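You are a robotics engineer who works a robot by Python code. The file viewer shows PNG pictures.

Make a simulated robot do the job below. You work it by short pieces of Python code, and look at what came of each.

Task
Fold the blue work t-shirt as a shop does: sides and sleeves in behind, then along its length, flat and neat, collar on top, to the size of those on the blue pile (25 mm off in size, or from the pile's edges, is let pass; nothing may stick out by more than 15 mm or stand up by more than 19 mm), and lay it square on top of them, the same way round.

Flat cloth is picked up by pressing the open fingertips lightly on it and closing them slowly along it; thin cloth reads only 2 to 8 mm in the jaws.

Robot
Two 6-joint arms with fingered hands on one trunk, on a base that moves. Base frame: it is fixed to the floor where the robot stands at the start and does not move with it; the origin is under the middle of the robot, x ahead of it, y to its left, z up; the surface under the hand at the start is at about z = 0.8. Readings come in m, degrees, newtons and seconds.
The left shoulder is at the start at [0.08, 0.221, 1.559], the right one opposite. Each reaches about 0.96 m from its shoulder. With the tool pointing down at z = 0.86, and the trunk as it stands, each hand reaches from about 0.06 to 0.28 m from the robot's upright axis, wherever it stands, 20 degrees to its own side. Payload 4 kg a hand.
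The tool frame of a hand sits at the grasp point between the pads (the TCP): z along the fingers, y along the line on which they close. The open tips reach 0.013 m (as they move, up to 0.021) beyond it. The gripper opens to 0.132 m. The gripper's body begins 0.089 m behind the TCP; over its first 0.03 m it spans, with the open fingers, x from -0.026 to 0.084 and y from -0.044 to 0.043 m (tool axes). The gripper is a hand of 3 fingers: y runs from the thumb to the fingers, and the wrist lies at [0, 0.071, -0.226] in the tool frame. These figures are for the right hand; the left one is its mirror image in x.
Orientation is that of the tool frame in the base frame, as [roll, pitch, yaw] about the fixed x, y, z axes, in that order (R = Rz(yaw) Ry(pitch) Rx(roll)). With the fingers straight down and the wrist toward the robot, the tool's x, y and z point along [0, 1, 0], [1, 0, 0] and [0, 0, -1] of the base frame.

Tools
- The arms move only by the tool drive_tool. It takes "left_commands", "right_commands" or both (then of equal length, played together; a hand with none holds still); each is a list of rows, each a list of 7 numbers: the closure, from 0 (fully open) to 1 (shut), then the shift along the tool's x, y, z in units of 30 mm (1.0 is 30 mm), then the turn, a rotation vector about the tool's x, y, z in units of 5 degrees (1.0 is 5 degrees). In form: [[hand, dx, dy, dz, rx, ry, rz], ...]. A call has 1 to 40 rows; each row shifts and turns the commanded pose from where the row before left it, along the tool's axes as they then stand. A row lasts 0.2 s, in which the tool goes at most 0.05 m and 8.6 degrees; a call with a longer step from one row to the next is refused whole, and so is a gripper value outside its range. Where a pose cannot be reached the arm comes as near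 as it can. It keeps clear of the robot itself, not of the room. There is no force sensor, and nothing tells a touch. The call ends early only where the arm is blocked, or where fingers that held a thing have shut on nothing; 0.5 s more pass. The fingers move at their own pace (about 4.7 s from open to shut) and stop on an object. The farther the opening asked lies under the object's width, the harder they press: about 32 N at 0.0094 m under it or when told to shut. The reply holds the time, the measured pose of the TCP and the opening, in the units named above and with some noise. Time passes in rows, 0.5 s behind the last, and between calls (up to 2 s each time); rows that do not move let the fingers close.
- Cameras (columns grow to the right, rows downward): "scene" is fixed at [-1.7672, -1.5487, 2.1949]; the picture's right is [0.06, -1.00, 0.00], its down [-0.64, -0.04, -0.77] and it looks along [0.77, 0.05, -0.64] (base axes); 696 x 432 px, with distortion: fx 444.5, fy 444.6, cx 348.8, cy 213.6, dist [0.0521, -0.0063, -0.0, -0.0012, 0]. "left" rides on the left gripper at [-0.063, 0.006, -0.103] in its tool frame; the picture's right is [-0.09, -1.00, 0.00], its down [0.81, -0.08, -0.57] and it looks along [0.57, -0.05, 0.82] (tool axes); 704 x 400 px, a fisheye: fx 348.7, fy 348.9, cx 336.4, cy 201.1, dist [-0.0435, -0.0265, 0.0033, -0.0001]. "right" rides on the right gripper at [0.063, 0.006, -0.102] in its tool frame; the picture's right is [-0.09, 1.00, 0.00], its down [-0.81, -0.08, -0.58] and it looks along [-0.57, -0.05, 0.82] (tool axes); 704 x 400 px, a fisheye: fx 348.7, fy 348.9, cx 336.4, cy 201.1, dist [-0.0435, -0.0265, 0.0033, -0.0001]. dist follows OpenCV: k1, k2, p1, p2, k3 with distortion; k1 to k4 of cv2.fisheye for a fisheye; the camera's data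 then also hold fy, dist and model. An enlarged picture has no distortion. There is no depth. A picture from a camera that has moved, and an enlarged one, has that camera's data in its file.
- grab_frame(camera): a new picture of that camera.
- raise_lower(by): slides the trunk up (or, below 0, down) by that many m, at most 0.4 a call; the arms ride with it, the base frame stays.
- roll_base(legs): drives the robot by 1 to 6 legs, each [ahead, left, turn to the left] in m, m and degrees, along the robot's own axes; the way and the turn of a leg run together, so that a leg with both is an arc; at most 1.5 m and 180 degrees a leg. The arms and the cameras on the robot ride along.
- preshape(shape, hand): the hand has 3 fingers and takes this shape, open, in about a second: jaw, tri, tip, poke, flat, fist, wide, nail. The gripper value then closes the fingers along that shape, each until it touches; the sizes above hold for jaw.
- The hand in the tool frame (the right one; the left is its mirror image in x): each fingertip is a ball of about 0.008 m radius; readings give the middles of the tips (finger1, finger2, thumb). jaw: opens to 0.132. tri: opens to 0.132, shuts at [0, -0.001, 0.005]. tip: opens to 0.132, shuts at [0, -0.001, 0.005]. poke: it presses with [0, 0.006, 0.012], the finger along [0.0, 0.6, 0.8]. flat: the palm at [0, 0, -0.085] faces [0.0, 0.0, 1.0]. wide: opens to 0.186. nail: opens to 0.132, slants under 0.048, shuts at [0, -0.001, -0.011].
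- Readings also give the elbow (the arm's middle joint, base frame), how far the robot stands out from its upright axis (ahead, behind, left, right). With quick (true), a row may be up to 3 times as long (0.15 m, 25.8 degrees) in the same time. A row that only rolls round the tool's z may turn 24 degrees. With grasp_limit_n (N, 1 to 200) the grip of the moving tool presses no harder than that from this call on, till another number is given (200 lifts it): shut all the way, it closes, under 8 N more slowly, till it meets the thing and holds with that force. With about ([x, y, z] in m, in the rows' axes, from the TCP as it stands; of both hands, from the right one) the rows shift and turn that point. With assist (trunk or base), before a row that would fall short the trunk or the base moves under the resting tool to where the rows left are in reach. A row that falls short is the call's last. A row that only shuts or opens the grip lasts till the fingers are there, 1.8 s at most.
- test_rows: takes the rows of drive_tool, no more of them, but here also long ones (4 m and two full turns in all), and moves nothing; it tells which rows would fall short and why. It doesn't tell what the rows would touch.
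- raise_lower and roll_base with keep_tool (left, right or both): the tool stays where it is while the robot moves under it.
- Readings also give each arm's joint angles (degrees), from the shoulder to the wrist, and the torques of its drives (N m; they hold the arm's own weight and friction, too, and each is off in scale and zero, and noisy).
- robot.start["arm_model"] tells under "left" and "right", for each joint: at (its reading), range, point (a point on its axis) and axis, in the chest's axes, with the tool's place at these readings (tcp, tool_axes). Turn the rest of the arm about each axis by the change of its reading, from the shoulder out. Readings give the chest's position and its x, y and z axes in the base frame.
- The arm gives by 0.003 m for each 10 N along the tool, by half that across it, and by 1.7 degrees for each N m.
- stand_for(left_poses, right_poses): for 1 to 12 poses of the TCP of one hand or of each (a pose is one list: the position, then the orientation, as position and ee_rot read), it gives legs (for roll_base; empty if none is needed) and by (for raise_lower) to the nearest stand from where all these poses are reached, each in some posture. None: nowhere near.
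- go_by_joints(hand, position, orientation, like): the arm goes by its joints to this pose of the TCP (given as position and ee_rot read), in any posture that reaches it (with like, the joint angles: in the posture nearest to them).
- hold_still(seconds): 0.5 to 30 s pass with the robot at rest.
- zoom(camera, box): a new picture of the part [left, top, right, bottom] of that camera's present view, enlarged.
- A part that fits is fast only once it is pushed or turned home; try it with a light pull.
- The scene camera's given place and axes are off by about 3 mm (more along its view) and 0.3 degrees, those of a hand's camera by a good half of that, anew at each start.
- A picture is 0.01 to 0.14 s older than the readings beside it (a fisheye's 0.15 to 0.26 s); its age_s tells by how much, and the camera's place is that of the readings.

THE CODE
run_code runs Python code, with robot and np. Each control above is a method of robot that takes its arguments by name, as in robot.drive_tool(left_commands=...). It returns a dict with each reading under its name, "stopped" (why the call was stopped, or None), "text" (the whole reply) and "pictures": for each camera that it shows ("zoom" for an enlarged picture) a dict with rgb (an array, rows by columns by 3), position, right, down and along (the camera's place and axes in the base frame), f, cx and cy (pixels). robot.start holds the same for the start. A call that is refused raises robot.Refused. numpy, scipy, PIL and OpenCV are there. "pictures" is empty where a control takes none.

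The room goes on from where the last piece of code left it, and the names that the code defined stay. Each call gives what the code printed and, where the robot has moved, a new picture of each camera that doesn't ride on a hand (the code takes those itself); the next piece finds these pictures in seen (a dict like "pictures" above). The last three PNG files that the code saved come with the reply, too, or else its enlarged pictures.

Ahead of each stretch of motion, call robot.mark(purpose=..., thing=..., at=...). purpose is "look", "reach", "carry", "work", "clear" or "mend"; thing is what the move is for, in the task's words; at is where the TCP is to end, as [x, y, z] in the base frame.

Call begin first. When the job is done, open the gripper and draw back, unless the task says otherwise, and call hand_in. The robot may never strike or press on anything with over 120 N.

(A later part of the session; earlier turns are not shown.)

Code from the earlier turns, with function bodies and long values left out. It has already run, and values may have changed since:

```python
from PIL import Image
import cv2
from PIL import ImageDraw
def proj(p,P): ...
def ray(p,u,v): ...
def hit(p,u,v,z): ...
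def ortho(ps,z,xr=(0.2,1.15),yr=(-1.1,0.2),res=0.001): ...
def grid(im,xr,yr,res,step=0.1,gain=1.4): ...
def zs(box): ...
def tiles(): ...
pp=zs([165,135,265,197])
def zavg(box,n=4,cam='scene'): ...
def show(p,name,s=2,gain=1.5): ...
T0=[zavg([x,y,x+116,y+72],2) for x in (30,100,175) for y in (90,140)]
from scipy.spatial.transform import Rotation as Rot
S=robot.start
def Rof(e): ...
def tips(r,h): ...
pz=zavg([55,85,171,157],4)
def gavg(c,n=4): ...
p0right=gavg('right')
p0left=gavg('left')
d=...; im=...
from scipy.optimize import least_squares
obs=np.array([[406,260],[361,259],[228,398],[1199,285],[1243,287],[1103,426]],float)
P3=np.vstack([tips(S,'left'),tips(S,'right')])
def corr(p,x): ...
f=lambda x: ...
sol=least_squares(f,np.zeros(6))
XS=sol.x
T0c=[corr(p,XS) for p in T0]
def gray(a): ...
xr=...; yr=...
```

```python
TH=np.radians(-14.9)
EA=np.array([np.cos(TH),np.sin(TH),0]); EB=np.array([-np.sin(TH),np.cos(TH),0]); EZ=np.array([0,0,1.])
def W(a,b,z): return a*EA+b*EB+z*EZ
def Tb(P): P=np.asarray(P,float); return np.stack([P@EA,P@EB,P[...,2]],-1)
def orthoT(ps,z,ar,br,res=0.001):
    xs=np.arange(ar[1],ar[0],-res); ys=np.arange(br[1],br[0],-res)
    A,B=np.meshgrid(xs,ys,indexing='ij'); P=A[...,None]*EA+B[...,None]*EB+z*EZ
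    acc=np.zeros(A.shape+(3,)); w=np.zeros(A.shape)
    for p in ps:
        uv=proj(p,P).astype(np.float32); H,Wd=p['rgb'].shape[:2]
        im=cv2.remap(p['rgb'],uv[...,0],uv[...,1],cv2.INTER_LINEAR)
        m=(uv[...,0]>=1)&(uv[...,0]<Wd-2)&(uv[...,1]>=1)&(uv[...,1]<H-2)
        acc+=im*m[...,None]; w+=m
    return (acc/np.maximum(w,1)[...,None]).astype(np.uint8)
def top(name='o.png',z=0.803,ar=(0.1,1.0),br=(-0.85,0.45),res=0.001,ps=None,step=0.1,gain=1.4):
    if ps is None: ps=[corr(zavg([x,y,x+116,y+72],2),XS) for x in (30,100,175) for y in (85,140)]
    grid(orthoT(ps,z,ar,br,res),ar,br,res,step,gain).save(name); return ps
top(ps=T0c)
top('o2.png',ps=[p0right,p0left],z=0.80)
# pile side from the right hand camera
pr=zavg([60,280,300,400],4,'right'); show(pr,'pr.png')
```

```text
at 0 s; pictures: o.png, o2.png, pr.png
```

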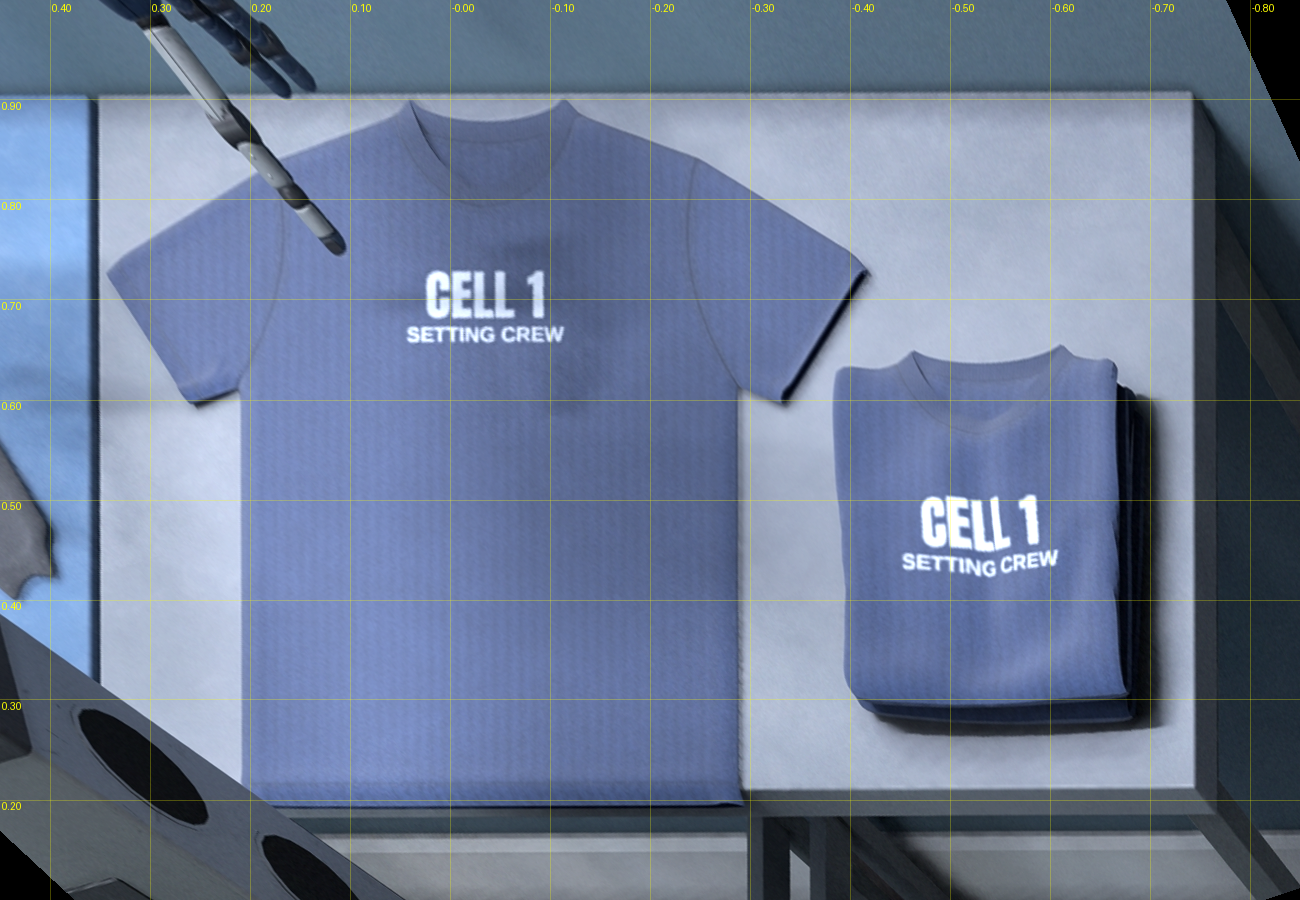

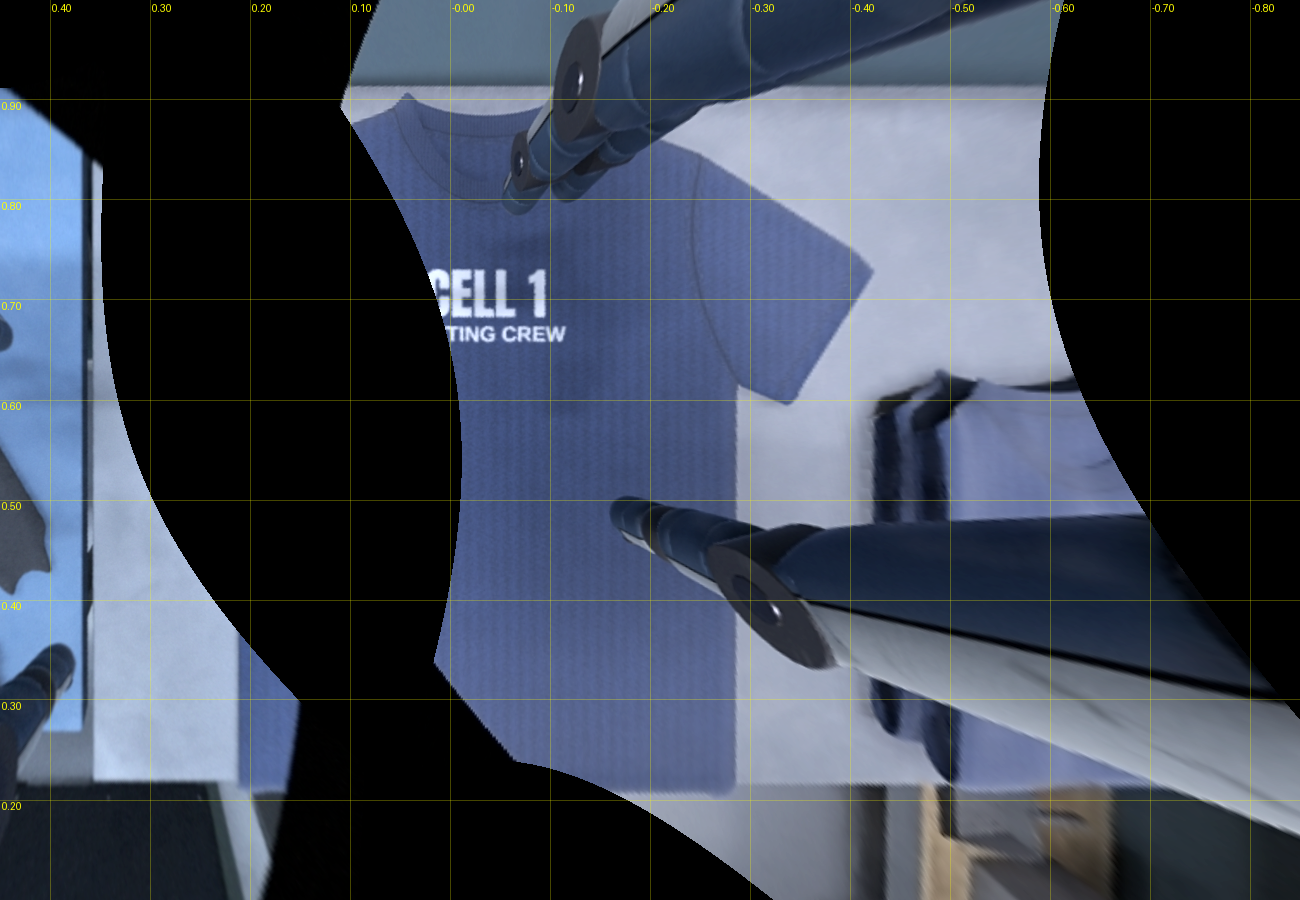

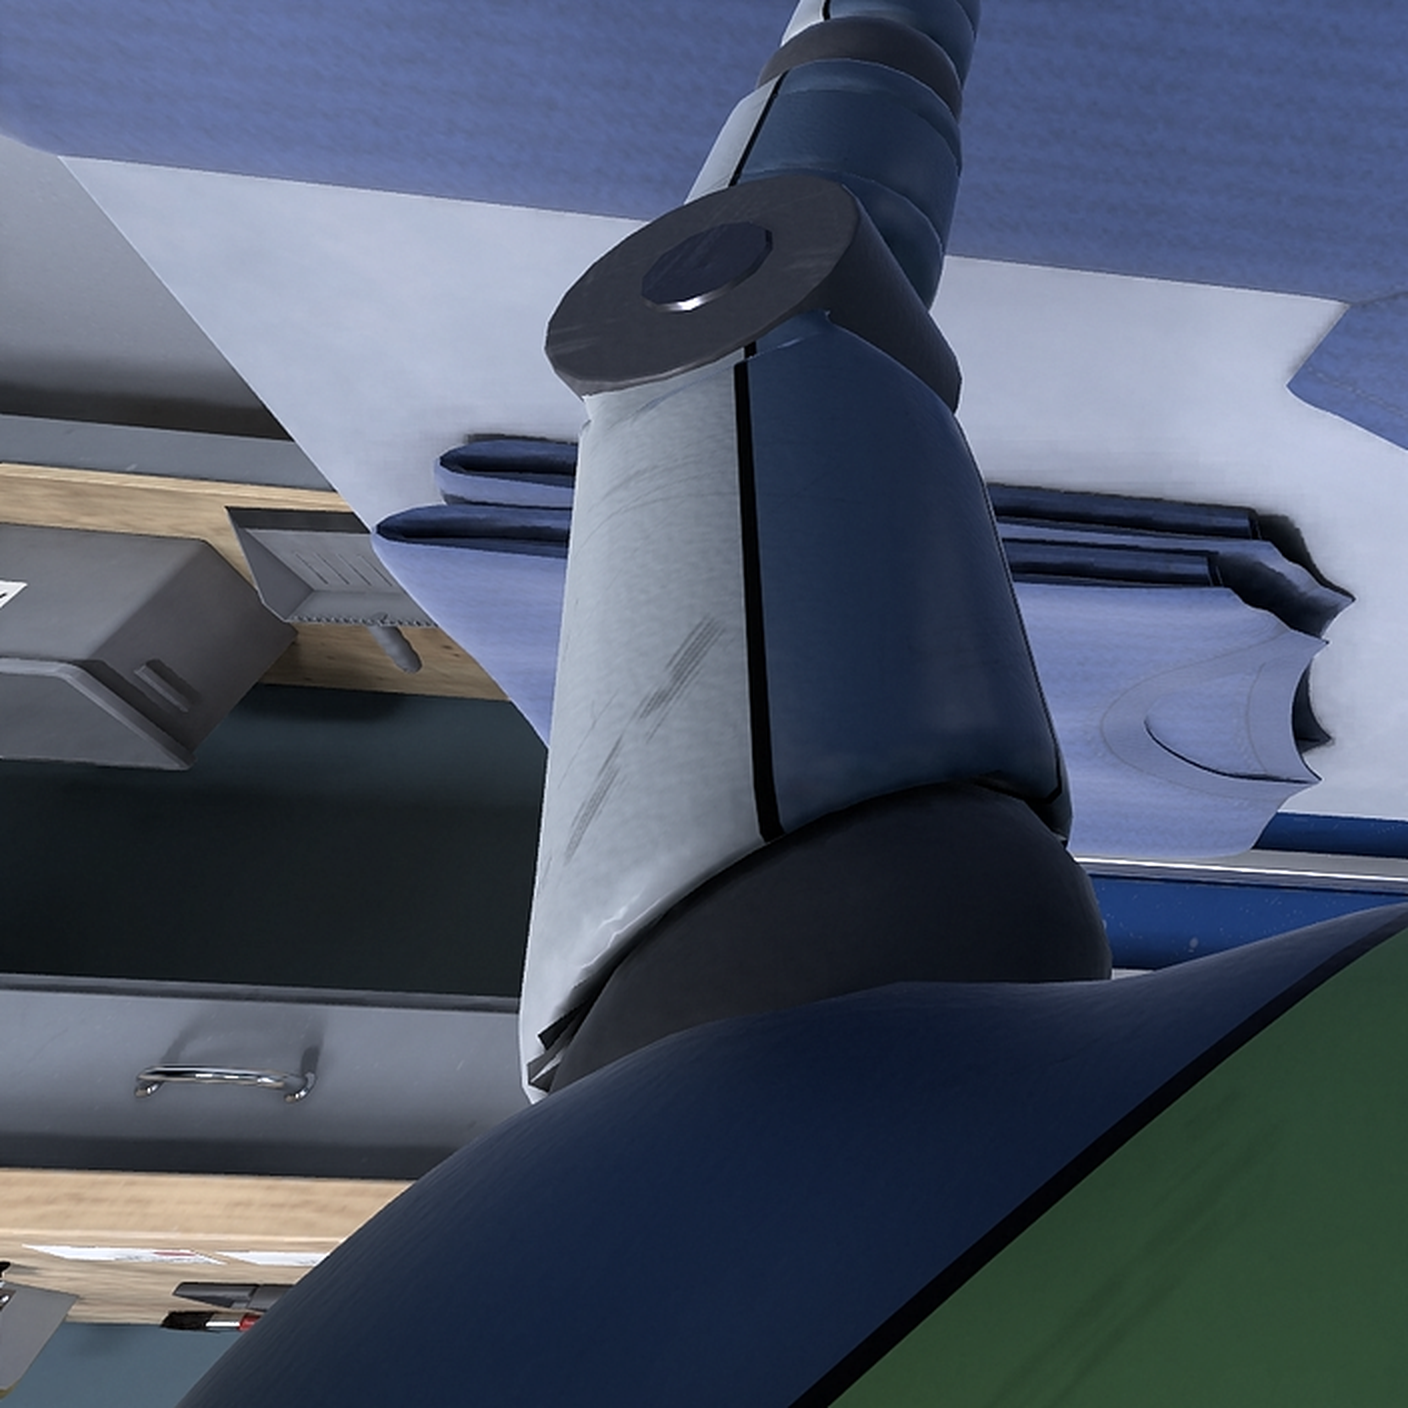

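```python
import time
def tri(obs):
    A=np.zeros((3,3));b=np.zeros(3)
    for p,u,v in obs:
        d=ray(p,u,v); M=np.eye(3)-np.outer(d,d); A+=M; b+=M@p['position']
    X=np.linalg.solve(A,b); 
    return X,[np.linalg.norm(np.cross(X-p['position'],ray(p,u,v))) for p,u,v in obs]
ppc=corr(pp,XS); sp=pp['rgb'].shape[1]/1392
for n,(a,b) in {'peakL':((750,140),(1327,640)),'peakR':((1061,190),(1320,780)),'shL':((570,133),(1236,590)),'nearL':((150,540),(375,532))}.items():
    X,e=tri([(ppc,a[0]*sp-.25,a[1]*sp-.25),(pr,b[0]/2-.25,b[1]/2-.25)]); print(n,Tb(X).round(4),np.round(e,4))
pb=corr(zavg([0,0,340,340],2),XS); print(pb['rgb'].shape); show(pb,'base.png',2)
top('floor.png',z=0.0,ar=(-0.6,1.2),br=(-1.2,0.8),res=0.002,ps=[pb])
top('pile.png',z=0.838,ar=(0.2,0.7),br=(-0.75,-0.35),res=0.0005,ps=T0c,step=0.05)
```

```text
peakL [ 0.623  -0.4835  0.8215] [0.0004 0.0004]
peakR [ 0.6285 -0.6295  0.8226] [0.0001 0.0001]
shL [ 0.5859 -0.4221  0.834 ] [0.0004 0.0004]
nearL [ 0.2732 -0.4351  0.8331] [0.0008 0.0008]
(434, 696, 3)
at 0 s; pictures: base.png, floor.png, pile.png
```

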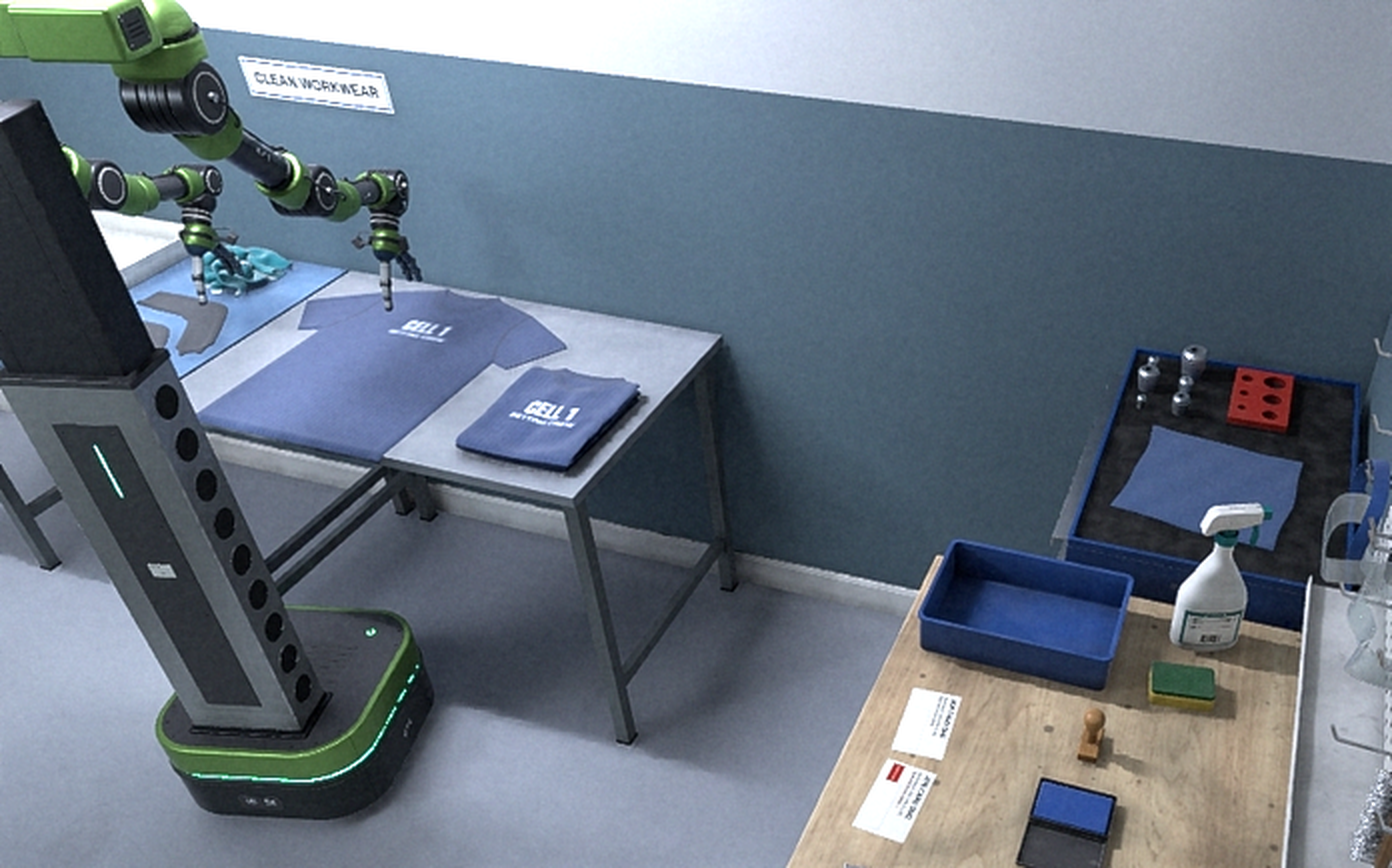

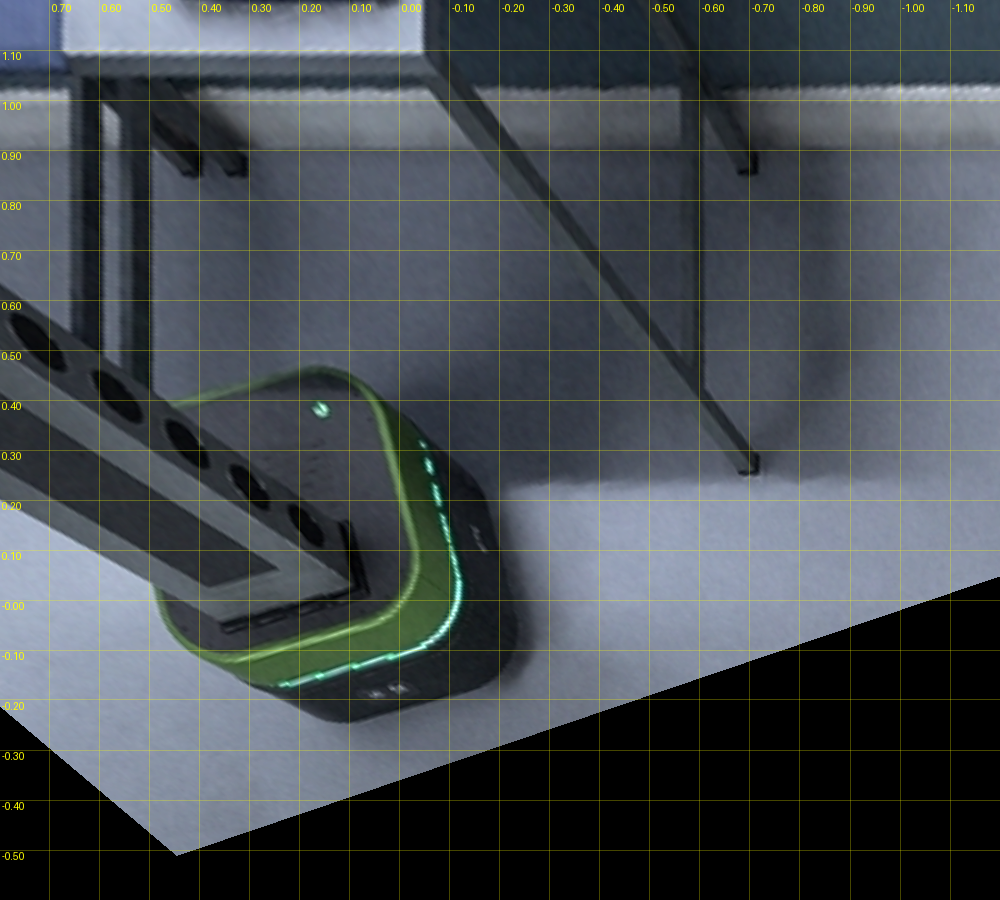

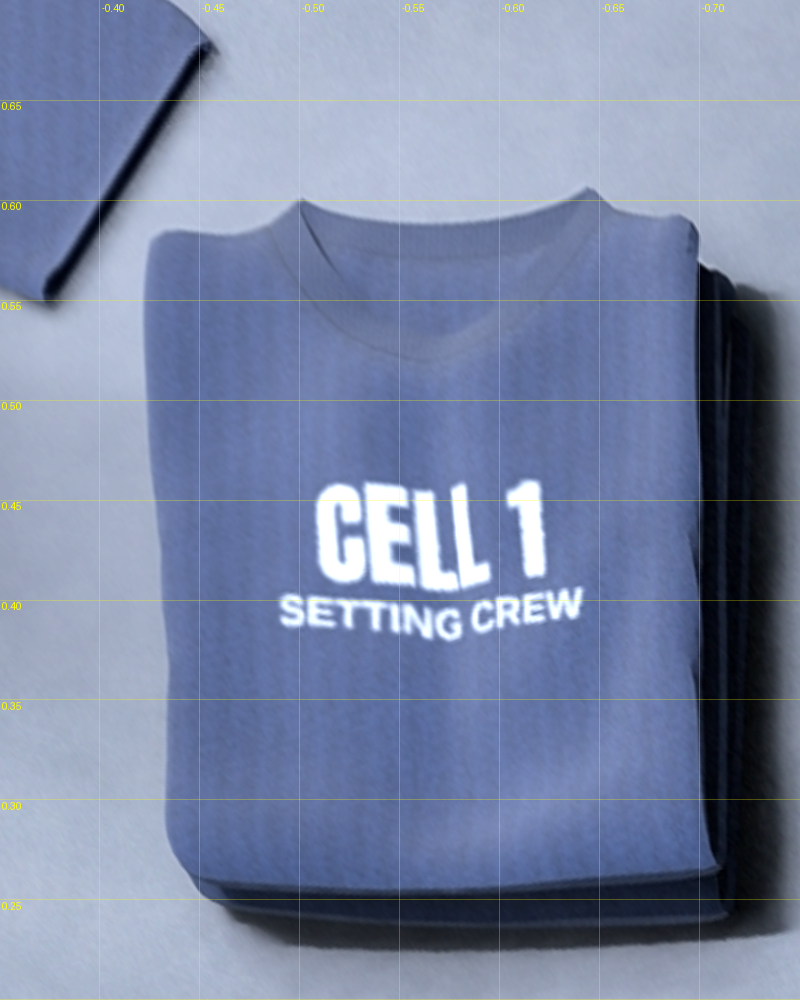

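```python
import os,shutil,importlib.util
print(os.cpu_count(),shutil.which('gcc'),shutil.which('cc'),[m for m in ['numba','matplotlib','torch','jax'] if importlib.util.find_spec(m)])
AM=S['arm_model']
def rv(ax,deg): 
    ax=np.array(ax,float); ax/=np.linalg.norm(ax); t=np.radians(deg); K=np.array([[0,-ax[2],ax[1]],[ax[2],0,-ax[0]],[-ax[1],ax[0],0]])
    return np.eye(3)+np.sin(t)*K+(1-np.cos(t))*K@K
def fk(h,q):
    m=AM[h]; R=np.eye(3); t=np.zeros(3); pts=[]
    for i in range(7):
        p=np.array(m['point'][i]); pts.append(R@p+t)
        if i==2: continue
        Ri=rv(m['axis'][i],q[i]-m['at'][i]); t=R@(p-Ri@p)+t; R=R@Ri
    return R@np.array(m['tcp'])+t, R@np.array(m['tool_axes']).T, pts
def wrap(x): return (x+180)%360-180
def ik(h,p,R):
    # p,R in chest axes -> list of (q,margin)
    m=AM[h]; at=m['at']; sh=np.array(m['point'][1]); el=np.array(m['point'][3]); wr=np.array(m['point'][5]); R0=np.array(m['tool_axes']).T
    w=p+R@(R0.T@(wr-np.array(m['tcp']))); d=w-sh
    L1=np.linalg.norm(el-sh); L2=np.linalg.norm(wr-el)
    e1=np.degrees(np.arctan2((el-sh)[2],(el-sh)[0])); e2=np.degrees(np.arctan2((wr-el)[2],(wr-el)[0]))
    D=np.linalg.norm(d); c=(D*D-L1*L1-L2*L2)/(2*L1*L2)
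    if abs(c)>1: return []
    fl=np.arccos(c); out=[]; s=1 if h=='left' else -1
    for sg in (1,-1):
        az=np.degrees(np.arctan2(sg*d[1],sg*d[0])); r=sg*np.hypot(d[0],d[1])
        up=np.degrees(np.arctan2(d[2],r)-np.arctan2(L2*np.sin(fl),L1+L2*np.cos(fl)))
        q=[s*az,wrap(at[1]+up-e1),0,at[3]+np.degrees(fl)-(e2-e1),0,0,0]
        Ra=rv(m['axis'][0],q[0]-at[0])@rv(m['axis'][1],q[1]-at[1])@rv(m['axis'][3],q[3]-at[3])
        # remaining: R5 R6 R7 = M
        a5=np.array(m['axis'][4]); a5/=np.linalg.norm(a5); a6=np.array(m['axis'][5],float)
        M=Ra.T@R@R0.T@rv(a6,-(0-at[5]))   # with joint 6 at zero, axis 7 is parallel to axis 5
        a7=rv(a6,0-at[5])@np.array(m['axis'][6]); s7=np.sign(a7@a5)
        y=a6-(a6@a5)*a5; y/=np.linalg.norm(y); B=np.stack([a5,y,np.cross(a5,y)],1)
        e=Rot.from_matrix(B.T@M@B).as_euler('XYX',degrees=True)
        for ee in (e,[e[0]+180,-e[1],e[2]+180]):
            qq=np.array(q); qq[4]=wrap(ee[0]); qq[5]=ee[1]; qq[6]=wrap(s7*ee[2])
            mg=min(min(qq[i]-m['range'][i][0],m['range'][i][1]-qq[i]) for i in (0,1,3,4,5,6))
            out.append((qq,mg))
    return out
for h in ['left','right']:
    q=[20,50,0,60,30,-70,40]; p,R,_=fk(h,q)
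    for s_ in ik(h,p,R): print(h,s_[0].round(1),round(s_[1],1),np.abs(fk(h,s_[0])[0]-p).max().round(4))
```

```text
2 None None []
left [  20.   50.    0.   60. -150.   70. -140.] 14.0 0.0001
left [ 20.  50.   0.  60.  30. -70.  40.] 45.0 0.0001
left [-160.  -107.5    0.    60.    81.2   28.4  151.2] -53.0 0.0046
left [-160.  -107.5    0.    60.   -98.8  -28.4  -28.8] -53.0 0.0046
right [  20.   50.    0.   60. -150.   70. -140.] 14.0 0.0003
right [ 20.  50.   0.  60.  30. -70.  40.] 45.0 0.0003
right [-160.  -107.5    0.    60.    81.2   28.4  151.1] -53.0 0.0046
right [-160.  -107.5    0.    60.   -98.8  -28.4  -28.9] -53.0 0.0045
at 0 s; pictures: none, as the robot has not moved
```

```python
def Rtool(yaw,tb=0,ta=0):
    # table axes. yaw: direction of tool y (0=+a, 90=+b). tb: fingers lean to +b, ta: fingers lean to +a
    y=np.array([np.cos(np.radians(yaw)),np.sin(np.radians(yaw)),0]); z=np.array([0,0,-1.]); R=np.stack([np.cross(y,z),y,z],1)
    return rv([0,-1,0],ta)@rv([1,0,0],tb)@R
def inchest(st,p,R):
    a0,b0,hd,H=st; Rz=rv([0,0,1],-hd)
    return Rz@(np.array(p)-np.array([a0,b0,H]))-np.array([0.0056,0,0]), Rz@R
def track(h,st,poses):
    best=None
    first=ik(h,*inchest(st,*poses[0]))
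    for q,mg in first:
        if mg<0: continue
        qs=[q]; m=mg
        for P in poses[1:]:
            so=ik(h,*inchest(st,*P))
            if not so: m=-99;break
            q2,m2=min(so,key=lambda s:np.abs(s[0]-qs[-1]).sum())
            if np.abs(q2-qs[-1]).max()>100: m=-98;break
            qs.append(q2); m=min(m,m2,abs(q2[5])-5)
            if m<0: break
        if best is None or m>best[0]: best=(m,qs)
    return best or (-99,None)
def sidepath(a,yaw,tl=25):
    return [([a,0.104,0.812],Rtool(yaw)),([a,-0.14,1.07],Rtool(yaw)),([a,0.125,0.82],Rtool(yaw,-tl)),([a,-0.18,0.812],Rtool(yaw)),([a,0.06,1.07],Rtool(yaw)),([a,-0.2,0.82],Rtool(yaw,tl))]
import itertools
res=[]; t0=time.time()
for far,near,fy,hds in [('right','left',90,(0,15,30,45,60,75)),('left','right',-90,(0,-15,-30,-45,-60,-75))]:
  for hd in hds:
    cmax=max(x*np.cos(np.radians(hd))-y*np.sin(np.radians(hd)) for x in (-0.22,-0.05) for y in (-.13,.13))
    for a0 in (0.0,0.08,0.15,0.2):
      if a0+cmax>0.185: continue
      for b0 in (-0.35,-0.23,-0.12,0.0):
        for H in (1.2,1.3,1.4,1.5):
            st=(a0,b0,hd,H)
            mf=track(far,st,sidepath(0.845,fy))[0]
            if mf<0: continue
            for ny in (90,-90):
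                mn=track(near,st,sidepath(0.24,ny))[0]
                res.append((round(min(mf,mn),1),round(mf,1),round(mn,1),far,ny,st))
res.sort(key=lambda r:-r[0]); print(time.time()-t0,len(res))
for r_ in res[:25]: print(r_)
```

```text
0.25366783142089844 0
at 0 s; pictures: none, as the robot has not moved
```

```python
np.set_printoptions(suppress=True,linewidth=160)
for st in [(0.2,0.0,0,1.4),(0.15,-0.2,45,1.4)]:
  for P in sidepath(0.845,90):
    print(st,P[0],[(q.round(0),round(m)) for q,m in ik('right',*inchest(st,*P))[:2]])
print(ik('right',np.array(AM['right']['tcp']),np.array(AM['right']['tool_axes']).T))
```

```text
(0.2, 0.0, 0, 1.4) [0.845, 0.104, 0.812] []
(0.2, 0.0, 0, 1.4) [0.845, -0.14, 1.07] [(array([-15.,  41.,   0.,  81., 132., 124.,  78.]), -9), (array([ -15.,   41.,    0.,   81.,  -48., -124., -102.]), -9)]
(0.2, 0.0, 0, 1.4) [0.845, 0.125, 0.82] []
(0.2, 0.0, 0, 1.4) [0.845, -0.18, 0.812] [(array([-11.,  33.,   0.,  51., 141.,  93., 102.]), 22), (array([-11.,  33.,   0.,  51., -39., -93., -78.]), 22)]
(0.2, 0.0, 0, 1.4) [0.845, 0.06, 1.07] [(array([-32.,  55.,   0.,  54., 138., 125., 102.]), -10), (array([ -32.,   55.,    0.,   54.,  -42., -125.,  -78.]), -10)]
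(0.2, 0.0, 0, 1.4) [0.845, -0.2, 0.82] [(array([  1.,  30.,   0.,  59., 165.,  89.,  89.]), -1), (array([  1.,  30.,   0.,  59., -15., -89., -91.]), 26)]
(0.15, -0.2, 45, 1.4) [0.845, 0.104, 0.812] []
(0.15, -0.2, 45, 1.4) [0.845, -0.14, 1.07] [(array([ 19.,  34.,   0.,  94., 126., 134.,  79.]), -19), (array([  19.,   34.,    0.,   94.,  -54., -134., -101.]), -19)]
(0.15, -0.2, 45, 1.4) [0.845, 0.125, 0.82] []
(0.15, -0.2, 45, 1.4) [0.845, -0.18, 0.812] [(array([ 23.,  22.,   0.,  69., 142., 105., 106.]), 10), (array([  23.,   22.,    0.,   69.,  -38., -105.,  -74.]), 10)]
(0.15, -0.2, 45, 1.4) [0.845, 0.06, 1.07] [(array([  3.,  51.,   0.,  62., 138., 134., 107.]), -19), (array([   3.,   51.,    0.,   62.,  -42., -134.,  -73.]), -19)]
(0.15, -0.2, 45, 1.4) [0.845, -0.2, 0.82] [(array([ 37.,  16.,   0.,  80., 165.,  99.,  96.]), -1), (array([ 37.,  16.,   0.,  80., -15., -99., -84.]), 16)]
[(array([  -0.00967387,   38.71978276,    0.        ,   37.37211275, -179.99992958,  115.92189538,  179.9999502 ]), np.float64(-15.999929584952326)), (array([  -0.00967387,   38.71978276,    0.        ,   37.37211275,    0.00007042, -115.92189538,   -0.0000498 ]), np.float64(-0.9218953791681201)), (array([ 179.99032613,  -74.77797349,    0.        ,   37.37211275,    0.00189592,   77.23661007, -179.98561877]), np.float64(-72.99032613354083)), (array([ 179.99032613,  -74.77797349,    0.        ,   37.37211275, -179.99810408,  -77.23661007,    0.01438123]), np.float64(-72.99032613354083))]
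at 0 s; pictures: none, as the robot has not moved
```

```python
def ikv(h,p,R):
    # vectorised front-branch IK. p (N,3), R (N,3,3) chest axes. returns q (2,N,7), margin (2,N)
    m=AM[h]; at=m['at']; sh=np.array(m['point'][1]); el=np.array(m['point'][3]); wr=np.array(m['point'][5]); R0=np.array(m['tool_axes']).T
    w=p+R@(R0.T@(wr-np.array(m['tcp']))); d=w-sh
    L1=np.linalg.norm(el-sh); L2=np.linalg.norm(wr-el)
    e1=np.degrees(np.arctan2((el-sh)[2],(el-sh)[0])); e2=np.degrees(np.arctan2((wr-el)[2],(wr-el)[0]))
    D=np.linalg.norm(d,axis=1); c=(D*D-L1*L1-L2*L2)/(2*L1*L2); bad=np.abs(c)>1
    fl=np.arccos(np.clip(c,-1,1)); s=1 if h=='left' else -1
    az=np.degrees(np.arctan2(d[:,1],d[:,0])); r=np.hypot(d[:,0],d[:,1])
    up=np.degrees(np.arctan2(d[:,2],r)-np.arctan2(L2*np.sin(fl),L1+L2*np.cos(fl)))
    q=np.zeros((2,len(p),7)); q[:,:,0]=s*az; q[:,:,1]=at[1]+up-e1; q[:,:,3]=at[3]+np.degrees(fl)-(e2-e1)
    Ra=Rot.from_euler('ZY',np.stack([az,-(up+np.degrees(fl))],1),degrees=True).as_matrix()  # x along forearm
    Ra0=rv([0,1,0],-e2)
    M=np.swapaxes(Ra,1,2)@R@(R0.T@rv([0,-1,0],at[5])@Ra0)
    # M = Rx(s5*q5) Ry(-q6) Rx(s7*q7)
    s5=np.sign(m['axis'][4][0]); s7=np.sign((rv([0,-1,0],-at[5])@np.array(m['axis'][6]))@Ra0[:,0])
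    b=np.degrees(np.arccos(np.clip(M[:,0,0],-1,1))); a=np.degrees(np.arctan2(M[:,1,0],-M[:,2,0])); cc=np.degrees(np.arctan2(M[:,0,1],M[:,0,2]))
    q[0,:,4]=wrap(s5*a); q[0,:,5]=-b; q[0,:,6]=wrap(s7*cc)
    q[1,:,4]=wrap(s5*a+180); q[1,:,5]=b; q[1,:,6]=wrap(s7*cc+180)
    rg=np.array(m['range']); idx=[0,1,3,4,5,6]
    mg=np.minimum(q[...,idx]-rg[idx,0],rg[idx,1]-q[...,idx]).min(-1); mg[:,bad]=-99
    elb=sh+L1*np.stack([np.cos(np.radians(up))*np.cos(np.radians(az)),np.cos(np.radians(up))*np.sin(np.radians(az)),np.sin(np.radians(up))],1)
    return q,mg,elb,w
for h in ['left','right']:
    p,R,_=fk(h,[20,50,0,60,30,-70,40]); print(ikv(h,p[None],R[None])[0][:,0].round(1))
STS=[]
for hd in range(-90,91,10):
    cmax=max(x*np.cos(np.radians(hd))-y*np.sin(np.radians(hd)) for x in (-0.22,-0.05) for y in (-.13,.13))
    for a0 in np.arange(-0.1,0.24,0.04):
        if a0+cmax>0.185: continue
        for b0 in np.arange(-0.6,0.41,0.05):
            if min(np.hypot(max(0.24-a0,0),b0-0.30) if b0<0.3 else 0.24-a0,np.hypot(max(0.24-a0,0),b0+0.68))<0.31: continue
            for H in np.arange(1.2,1.59,0.06): STS.append((a0,b0,hd,H))
STS=np.array(STS); RZ=Rot.from_euler('z',-STS[:,2:3],degrees=True).as_matrix(); print(len(STS))
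def marg(h,p,R):
    pc=np.einsum('nij,nj->ni',RZ,np.array(p)-STS[:,[0,1,3]])-[0.0056,0,0]
    return ikv(h,pc,RZ@R)[1][0]
def foldm(h,a,yaw,s,tamax=0):
    b0=-0.038+s*0.142
    m1=marg(h,[a,b0,0.812],Rtool(yaw))
    m2=np.max([marg(h,[a,b0-s*0.24,1.07],Rtool(yaw,tb,ta)) for tb in (-40,-20,0,20,40) for ta in {0,tamax}],0)
    m3=marg(h,[a,b0+s*0.02,0.82],Rtool(yaw,-s*20))
    return np.minimum(np.minimum(m1,m2),m3)
for far,near,fy in [('right','left',90),('left','right',-90)]:
    for ny in (90,-90):
        ms={s:np.minimum(foldm(far,0.845,fy,s),foldm(near,0.24,ny,s)) for s in (1,-1)}
        for nm,m in [('L',ms[1]),('R',ms[-1]),('both',np.minimum(ms[1],ms[-1]))]:
            i=np.argsort(-m)[:2]; print(far,ny,nm,[(STS[k].round(2),round(m[k],1)) for k in i])
```

```text
[[  20.    50.     0.    60.    35.4  -69.7   34.9]
 [  20.    50.     0.    60.  -144.6   69.7 -145.1]]
[[  20.    50.     0.    60.    35.4  -69.7   34.9]
 [  20.    50.     0.    60.  -144.6   69.7 -145.1]]
10696
right 90 L [(array([-0.06,  0.15, 60.  ,  1.2 ]), np.float64(16.4)), (array([-0.02,  0.1 , 70.  ,  1.26]), np.float64(13.9))]
right 90 R [(array([ 0.1 , -0.05, 40.  ,  1.5 ]), np.float64(7.1)), (array([-0.06, -0.15, 50.  ,  1.2 ]), np.float64(6.4))]
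right 90 both [(array([-0.02,  0.1 , 50.  ,  1.2 ]), np.float64(3.3)), (array([-0.02,  0.05, 60.  ,  1.2 ]), np.float64(0.0))]
right -90 L [(array([ 0.06, -0.15, 70.  ,  1.2 ]), np.float64(-6.0)), (array([ 0.02, -0.15, 90.  ,  1.2 ]), np.float64(-8.5))]
right -90 R [(array([-0.02, -0.4 , 80.  ,  1.26]), np.float64(11.8)), (array([ 0.02, -0.4 , 70.  ,  1.32]), np.float64(8.8))]
right -90 both [(array([ 0.02, -0.15, 90.  ,  1.2 ]), np.float64(-14.8)), (array([ 0.06, -0.1 , 80.  ,  1.32]), np.float64(-16.2))]
left 90 L [(array([ -0.06,   0.2 , -80.  ,   1.26]), np.float64(2.1)), (array([ -0.06,   0.2 , -90.  ,   1.2 ]), np.float64(1.2))]
left 90 R [(array([  0.1 ,  -0.4 , -30.  ,   1.44]), np.float64(-2.1)), (array([  0.02,  -0.4 , -50.  ,   1.38]), np.float64(-2.5))]
left 90 both [(array([  0.02,   0.  , -80.  ,   1.26]), np.float64(-16.6)), (array([  0.02,   0.05, -90.  ,   1.2 ]), np.float64(-17.0))]
left -90 L [(array([ -0.02,   0.  , -30.  ,   1.2 ]), np.float64(7.1)), (array([ -0.06,   0.05, -50.  ,   1.2 ]), np.float64(7.0))]
left -90 R [(array([ -0.02,  -0.4 , -30.  ,   1.2 ]), np.float64(18.5)), (array([  0.02,  -0.35, -30.  ,   1.26]), np.float64(17.5))]
left -90 both [(array([  0.06,  -0.25, -30.  ,   1.26]), np.float64(3.7)), (array([  0.02,  -0.25, -30.  ,   1.2 ]), np.float64(3.6))]
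at 0 s; pictures: none, as the robot has not moved
```

```python
def ikv(h,p,R):
    m=AM[h]; at=m['at']; sh=np.array(m['point'][1]); el=np.array(m['point'][3]); wr=np.array(m['point'][5]); R0=np.array(m['tool_axes']).T
    w=p+R@(R0.T@(wr-np.array(m['tcp']))); d=w-sh
    L1=np.linalg.norm(el-sh); L2=np.linalg.norm(wr-el)
    e1=np.degrees(np.arctan2((el-sh)[2],(el-sh)[0])); e2=np.degrees(np.arctan2((wr-el)[2],(wr-el)[0]))
    e5=np.degrees(np.arctan(m['axis'][4][2]/m['axis'][4][0]))
    D=np.linalg.norm(d,axis=1); c=(D*D-L1*L1-L2*L2)/(2*L1*L2); bad=np.abs(c)>1
    fl=np.arccos(np.clip(c,-1,1)); s=1 if h=='left' else -1
    az=np.degrees(np.arctan2(d[:,1],d[:,0])); r=np.hypot(d[:,0],d[:,1])
    up=np.degrees(np.arctan2(d[:,2],r)-np.arctan2(L2*np.sin(fl),L1+L2*np.cos(fl)))
    q=np.zeros((2,len(p),7)); q[:,:,0]=s*az; q[:,:,1]=at[1]+up-e1; q[:,:,3]=at[3]+np.degrees(fl)-(e2-e1)
    Ra=Rot.from_euler('ZY',np.stack([az,-(up+np.degrees(fl)+e5-e2)],1),degrees=True).as_matrix()
    Ra0=rv([0,1,0],-e5)
    M=np.swapaxes(Ra,1,2)@R@(R0.T@rv([0,-1,0],at[5])@Ra0)
    s5=np.sign(m['axis'][4][0]); s7=np.sign((rv([0,-1,0],-at[5])@np.array(m['axis'][6]))@Ra0[:,0])
    b=np.degrees(np.arccos(np.clip(M[:,0,0],-1,1))); a=np.degrees(np.arctan2(M[:,1,0],-M[:,2,0])); cc=np.degrees(np.arctan2(M[:,0,1],M[:,0,2]))
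    q[0,:,4]=wrap(s5*a); q[0,:,5]=-b; q[0,:,6]=wrap(s7*cc)
    q[1,:,4]=wrap(s5*a+180); q[1,:,5]=b; q[1,:,6]=wrap(s7*cc+180)
    rg=np.array(m['range']); idx=[0,1,3,4,5,6]
    mg=np.minimum(q[...,idx]-rg[idx,0],rg[idx,1]-q[...,idx]).min(-1); mg[:,bad]=-99
    elb=sh+L1*np.stack([np.cos(np.radians(up))*np.cos(np.radians(az)),np.cos(np.radians(up))*np.sin(np.radians(az)),np.sin(np.radians(up))],1)
    return q,mg,elb,w
for h in ['left','right']:
    p,R,_=fk(h,[20,50,0,60,30,-70,40]); print(ikv(h,p[None],R[None])[0][:,0].round(1))
for tam in (0,20):
 for far,near,fy in [('right','left',90),('left','right',-90)]:
    for ny in (90,-90):
        ms={s:np.minimum(foldm(far,0.845,fy,s,tam),foldm(near,0.24,ny,s,-tam)) for s in (1,-1)}
        for nm,m in [('L',ms[1]),('R',ms[-1]),('both',np.minimum(ms[1],ms[-1]))]:
            i=np.argsort(-m)[:2]; print(tam,far,ny,nm,[(STS[k].round(2),float(round(m[k],1))) for k in i])
```

```text
[[  20.   50.    0.   60.   30.  -70.   40.]
 [  20.   50.    0.   60. -150.   70. -140.]]
[[  20.    50.     0.    60.    30.1  -70.    40. ]
 [  20.    50.     0.    60.  -149.9   70.  -140. ]]
0 right 90 L [(array([-0.06,  0.2 , 60.  ,  1.2 ]), 12.0), (array([ 0.02,  0.05, 60.  ,  1.32]), 11.7)]
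0 right 90 R [(array([ 0.1 , -0.05, 40.  ,  1.5 ]), 3.6), (array([-0.02,  0.1 , 50.  ,  1.26]), 2.6)]
0 right 90 both [(array([-0.02,  0.1 , 50.  ,  1.2 ]), 2.4), (array([-0.02,  0.05, 60.  ,  1.2 ]), -0.4)]
0 right -90 L [(array([ 0.06, -0.15, 70.  ,  1.2 ]), -10.3), (array([ 0.06, -0.15, 80.  ,  1.2 ]), -11.2)]
0 right -90 R [(array([-0.02, -0.4 , 80.  ,  1.26]), 6.6), (array([ 0.02, -0.4 , 70.  ,  1.32]), 5.8)]
0 right -90 both [(array([ 0.02, -0.15, 90.  ,  1.2 ]), -15.3), (array([ 0.06, -0.1 , 80.  ,  1.32]), -16.7)]
0 left 90 L [(array([ -0.06,   0.2 , -80.  ,   1.26]), -0.9), (array([ -0.06,   0.2 , -90.  ,   1.2 ]), -2.5)]
0 left 90 R [(array([  0.1 ,  -0.4 , -30.  ,   1.44]), -2.4), (array([  0.02,  -0.4 , -50.  ,   1.38]), -2.5)]
0 left 90 both [(array([  0.02,   0.05, -90.  ,   1.2 ]), -17.0), (array([  0.06,   0.  , -80.  ,   1.32]), -18.1)]
0 left -90 L [(array([  0.02,  -0.25, -40.  ,   1.2 ]), 3.4), (array([  0.02,  -0.25, -40.  ,   1.26]), 3.4)]
0 left -90 R [(array([ -0.02,  -0.4 , -30.  ,   1.2 ]), 16.8), (array([ -0.02,  -0.45, -30.  ,   1.2 ]), 16.0)]
0 left -90 both [(array([  0.02,  -0.25, -40.  ,   1.2 ]), 3.4), (array([  0.02,  -0.25, -40.  ,   1.26]), 3.4)]
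20 right 90 L [(array([-0.06,  0.2 , 60.  ,  1.2 ]), 12.7), (array([ 0.02,  0.05, 60.  ,  1.32]), 11.7)]
20 right 90 R [(array([ 0.1 ,  0.  , 30.  ,  1.44]), 9.3), (array([ 0.02,  0.  , 40.  ,  1.38]), 8.5)]
20 right 90 both [(array([-0.02,  0.1 , 50.  ,  1.2 ]), 3.3), (array([ 0.02,  0.05, 50.  ,  1.2 ]), -0.1)]
20 right -90 L [(array([ 0.06, -0.15, 80.  ,  1.2 ]), -8.3), (array([ 0.06, -0.15, 80.  ,  1.26]), -8.9)]
20 right -90 R [(array([ 0.06, -0.35, 80.  ,  1.44]), 10.9), (array([ 0.02, -0.35, 80.  ,  1.38]), 9.8)]
20 right -90 both [(array([ 0.02, -0.15, 90.  ,  1.2 ]), -15.3), (array([ 0.06, -0.1 , 80.  ,  1.32]), -16.7)]
20 left 90 L [(array([ -0.06,   0.2 , -80.  ,   1.26]), -0.9), (array([ -0.06,   0.2 , -90.  ,   1.2 ]), -2.5)]
20 left 90 R [(array([  0.1 ,  -0.4 , -40.  ,   1.44]), -0.6), (array([  0.02,  -0.4 , -50.  ,   1.38]), -1.9)]
20 left 90 both [(array([  0.02,   0.05, -90.  ,   1.2 ]), -17.0), (array([  0.06,   0.  , -80.  ,   1.32]), -18.1)]
20 left -90 L [(array([  0.02,  -0.05, -40.  ,   1.38]), 9.0), (array([  0.02,  -0.1 , -40.  ,   1.38]), 8.3)]
20 left -90 R [(array([ -0.02,  -0.4 , -30.  ,   1.2 ]), 16.8), (array([ -0.02,  -0.45, -30.  ,   1.2 ]), 16.0)]
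20 left -90 both [(array([  0.06,  -0.3 , -20.  ,   1.2 ]), 3.5), (array([  0.02,  -0.25, -40.  ,   1.26]), 3.4)]
at 0 s; pictures: none, as the robot has not moved
```

```python
def segd(p1,q1,p2,q2):
    d1=q1-p1; d2=q2-p2; r=p1-p2
    a=(d1*d1).sum(-1); e=(d2*d2).sum(-1); f=(d2*r).sum(-1); c=(d1*r).sum(-1); b=(d1*d2).sum(-1)
    s=np.clip((b*f-c*e)/np.maximum(a*e-b*b,1e-9),0,1); t=np.clip((b*s+f)/e,0,1); s=np.clip((b*t-c)/a,0,1)
    return np.linalg.norm(p1+d1*s[...,None]-p2-d2*t[...,None],axis=-1)
def armgeo(h,p,R,ST,RZ_):
    pc=np.einsum('nij,nj->ni',RZ_,np.array(p)-ST[:,[0,1,3]])-[0.0056,0,0]; Rc=RZ_@R
    q,mg,el,w=ikv(h,pc,Rc); sh=np.tile(AM[h]['point'][1],(len(ST),1)); pa=pc-0.1*Rc[:,:,2]
    cam=pa+(0.06 if h=='right' else -0.06)*Rc[:,:,0]
    segs=[(sh+[0,0,0.12],sh,0.085),(sh,el,0.06),(el,w,0.055),(w,pa,0.05),(pa,pc,0.03),(pa,cam,0.03)]
    colp=[(np.array([-0.14,y,0.1])+0*sh,np.array([-0.14,y,-1.])+0*sh,0.09) for y in (-0.05,0.05)]
    cl=np.min([segd(s[0],s[1],c[0],c[1])-s[2]-c[2] for s in segs[1:] for c in colp],0)
    cl=np.minimum(cl,np.min([segd(s[0],s[1],segs[0][0],segs[0][1])-s[2]-0.085 for s in segs[3:]],0))
    cl=np.minimum(cl,el[:,2]+ST[:,3]-0.81-0.07)
    return dict(q=q[0],m=np.minimum(mg[0],np.abs(q[0,:,5])-5),segs=segs,cl=cl)
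def pairm(G1,G2):
    cl=np.min([segd(s[0],s[1],t[0],t[1])-s[2]-t[2] for s in G1['segs'] for t in G2['segs']],0)
    cl=np.minimum(cl,np.minimum(G1['cl'],G2['cl']))
    return np.minimum(np.minimum(G1['m'],G2['m']),cl*300)
def foldscore(far,near,fy,ny,s,ST,af=0.84,an=0.245,zap=1.05,tas=(0,15),ret=False):
    RZ_=Rot.from_euler('z',-ST[:,2:3],degrees=True).as_matrix(); b0=-0.038+s*0.142; out=[]
    for b,z,tbs,ta_ in [(b0,0.812,[0],[0]),(b0-s*0.26,zap,[-30,0,30],tas),(b0+s*0.02,0.82,[-s*15],[0])]:
        F=[armgeo(far,[af,b,z],Rtool(fy,tb,ta),ST,RZ_) for tb in tbs for ta in ta_]
        N=[armgeo(near,[an,b,z],Rtool(ny,tb,-ta),ST,RZ_) for tb in tbs for ta in ta_]
        # best per hand, then pair
        def best(L):
            sc=np.array([np.minimum(g['m'],g['cl']*300) for g in L]); k=sc.argmax(0); n=np.arange(len(ST))
            return dict(k=k,q=np.array([g['q'] for g in L])[k,n],m=np.array([g['m'] for g in L])[k,n],cl=np.array([g['cl'] for g in L])[k,n],segs=[(np.array([g['segs'][i][0] for g in L])[k,n],np.array([g['segs'][i][1] for g in L])[k,n],L[0]['segs'][i][2]) for i in range(6)])
        f_,n_=best(F),best(N); out.append((pairm(f_,n_),f_,n_))
    if ret: return out
    return np.min([o[0] for o in out],0)
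t0=time.time(); SC={}
for far,near,fy in [('right','left',90),('left','right',-90)]:
    for ny in (90,-90):
        for s in (1,-1):
            m=foldscore(far,near,fy,ny,s,STS); SC[far,ny,s]=m
            i=np.argsort(-m)[:3]; print(far,ny,s,[(STS[k].round(2),float(round(m[k],1))) for k in i])
print(time.time()-t0)
```

```text
right 90 1 [(array([ 0.1 ,  0.  , 50.  ,  1.38]), 7.9), (array([ 0.1 ,  0.  , 40.  ,  1.32]), 4.3), (array([ 0.06,  0.  , 50.  ,  1.32]), 3.1)]
right 90 -1 [(array([ 0.06,  0.  , 40.  ,  1.44]), 7.4), (array([ 0.1 ,  0.  , 30.  ,  1.44]), 6.0), (array([ 0.1 , -0.05, 40.  ,  1.5 ]), 4.9)]
right -90 1 [(array([-0.06,  0.2 , 70.  ,  1.26]), -12.1), (array([-0.06,  0.2 , 60.  ,  1.26]), -12.5), (array([ 0.06, -0.15, 70.  ,  1.2 ]), -14.6)]
right -90 -1 [(array([ 0.02, -0.45, 90.  ,  1.32]), 13.3), (array([ 0.02, -0.45, 80.  ,  1.32]), 10.3), (array([ 0.06, -0.35, 70.  ,  1.44]), 10.3)]
left 90 1 [(array([ -0.06,   0.2 , -80.  ,   1.26]), -0.7), (array([ -0.02,   0.1 , -70.  ,   1.38]), -2.3), (array([  0.02,   0.05, -60.  ,   1.44]), -2.9)]
left 90 -1 [(array([  0.14,  -0.35, -30.  ,   1.5 ]), 1.2), (array([  0.18,  -0.35, -20.  ,   1.5 ]), -0.5), (array([  0.06,  -0.35, -40.  ,   1.44]), -1.9)]
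left -90 1 [(array([  0.1 ,  -0.2 , -20.  ,   1.44]), 8.8), (array([  0.14,  -0.1 , -20.  ,   1.5 ]), 7.6), (array([  0.06,  -0.1 , -40.  ,   1.44]), 7.4)]
left -90 -1 [(array([  0.1 ,  -0.4 , -30.  ,   1.44]), 9.9), (array([  0.06,  -0.35, -40.  ,   1.44]), 9.8), (array([  0.02,  -0.4 , -40.  ,   1.38]), 9.5)]
3.6017823219299316
at 0 s; pictures: none, as the robot has not moved
```

```python
for z in (0.24,0.27,0.30,0.33):
    print(z,[hit(pb,u/2,v/2,z)[:2].round(3) for u,v in [(195,720),(297,732),(327,695)]])
xr=(-0.5,0.5);yr=(-0.5,0.5)
pb2=corr(zavg([20,220,190,330],2),XS)
grid(ortho([pb2],0.28,xr,yr,0.001),xr,yr,0.001).save('b1.png')
grid(ortho([pb2],0.02,xr,yr,0.001),xr,yr,0.001).save('b2.png')
```

```text
0.24 [array([-0.136,  0.153]), array([-0.155, -0.094]), array([-0.041, -0.11 ])]
0.27 [array([-0.161,  0.127]), array([-0.179, -0.116]), array([-0.068, -0.132])]
0.3 [array([-0.186,  0.101]), array([-0.204, -0.138]), array([-0.094, -0.154])]
0.33 [array([-0.211,  0.075]), array([-0.229, -0.161]), array([-0.121, -0.176])]
at 0 s; pictures: b1.png, b2.png
```

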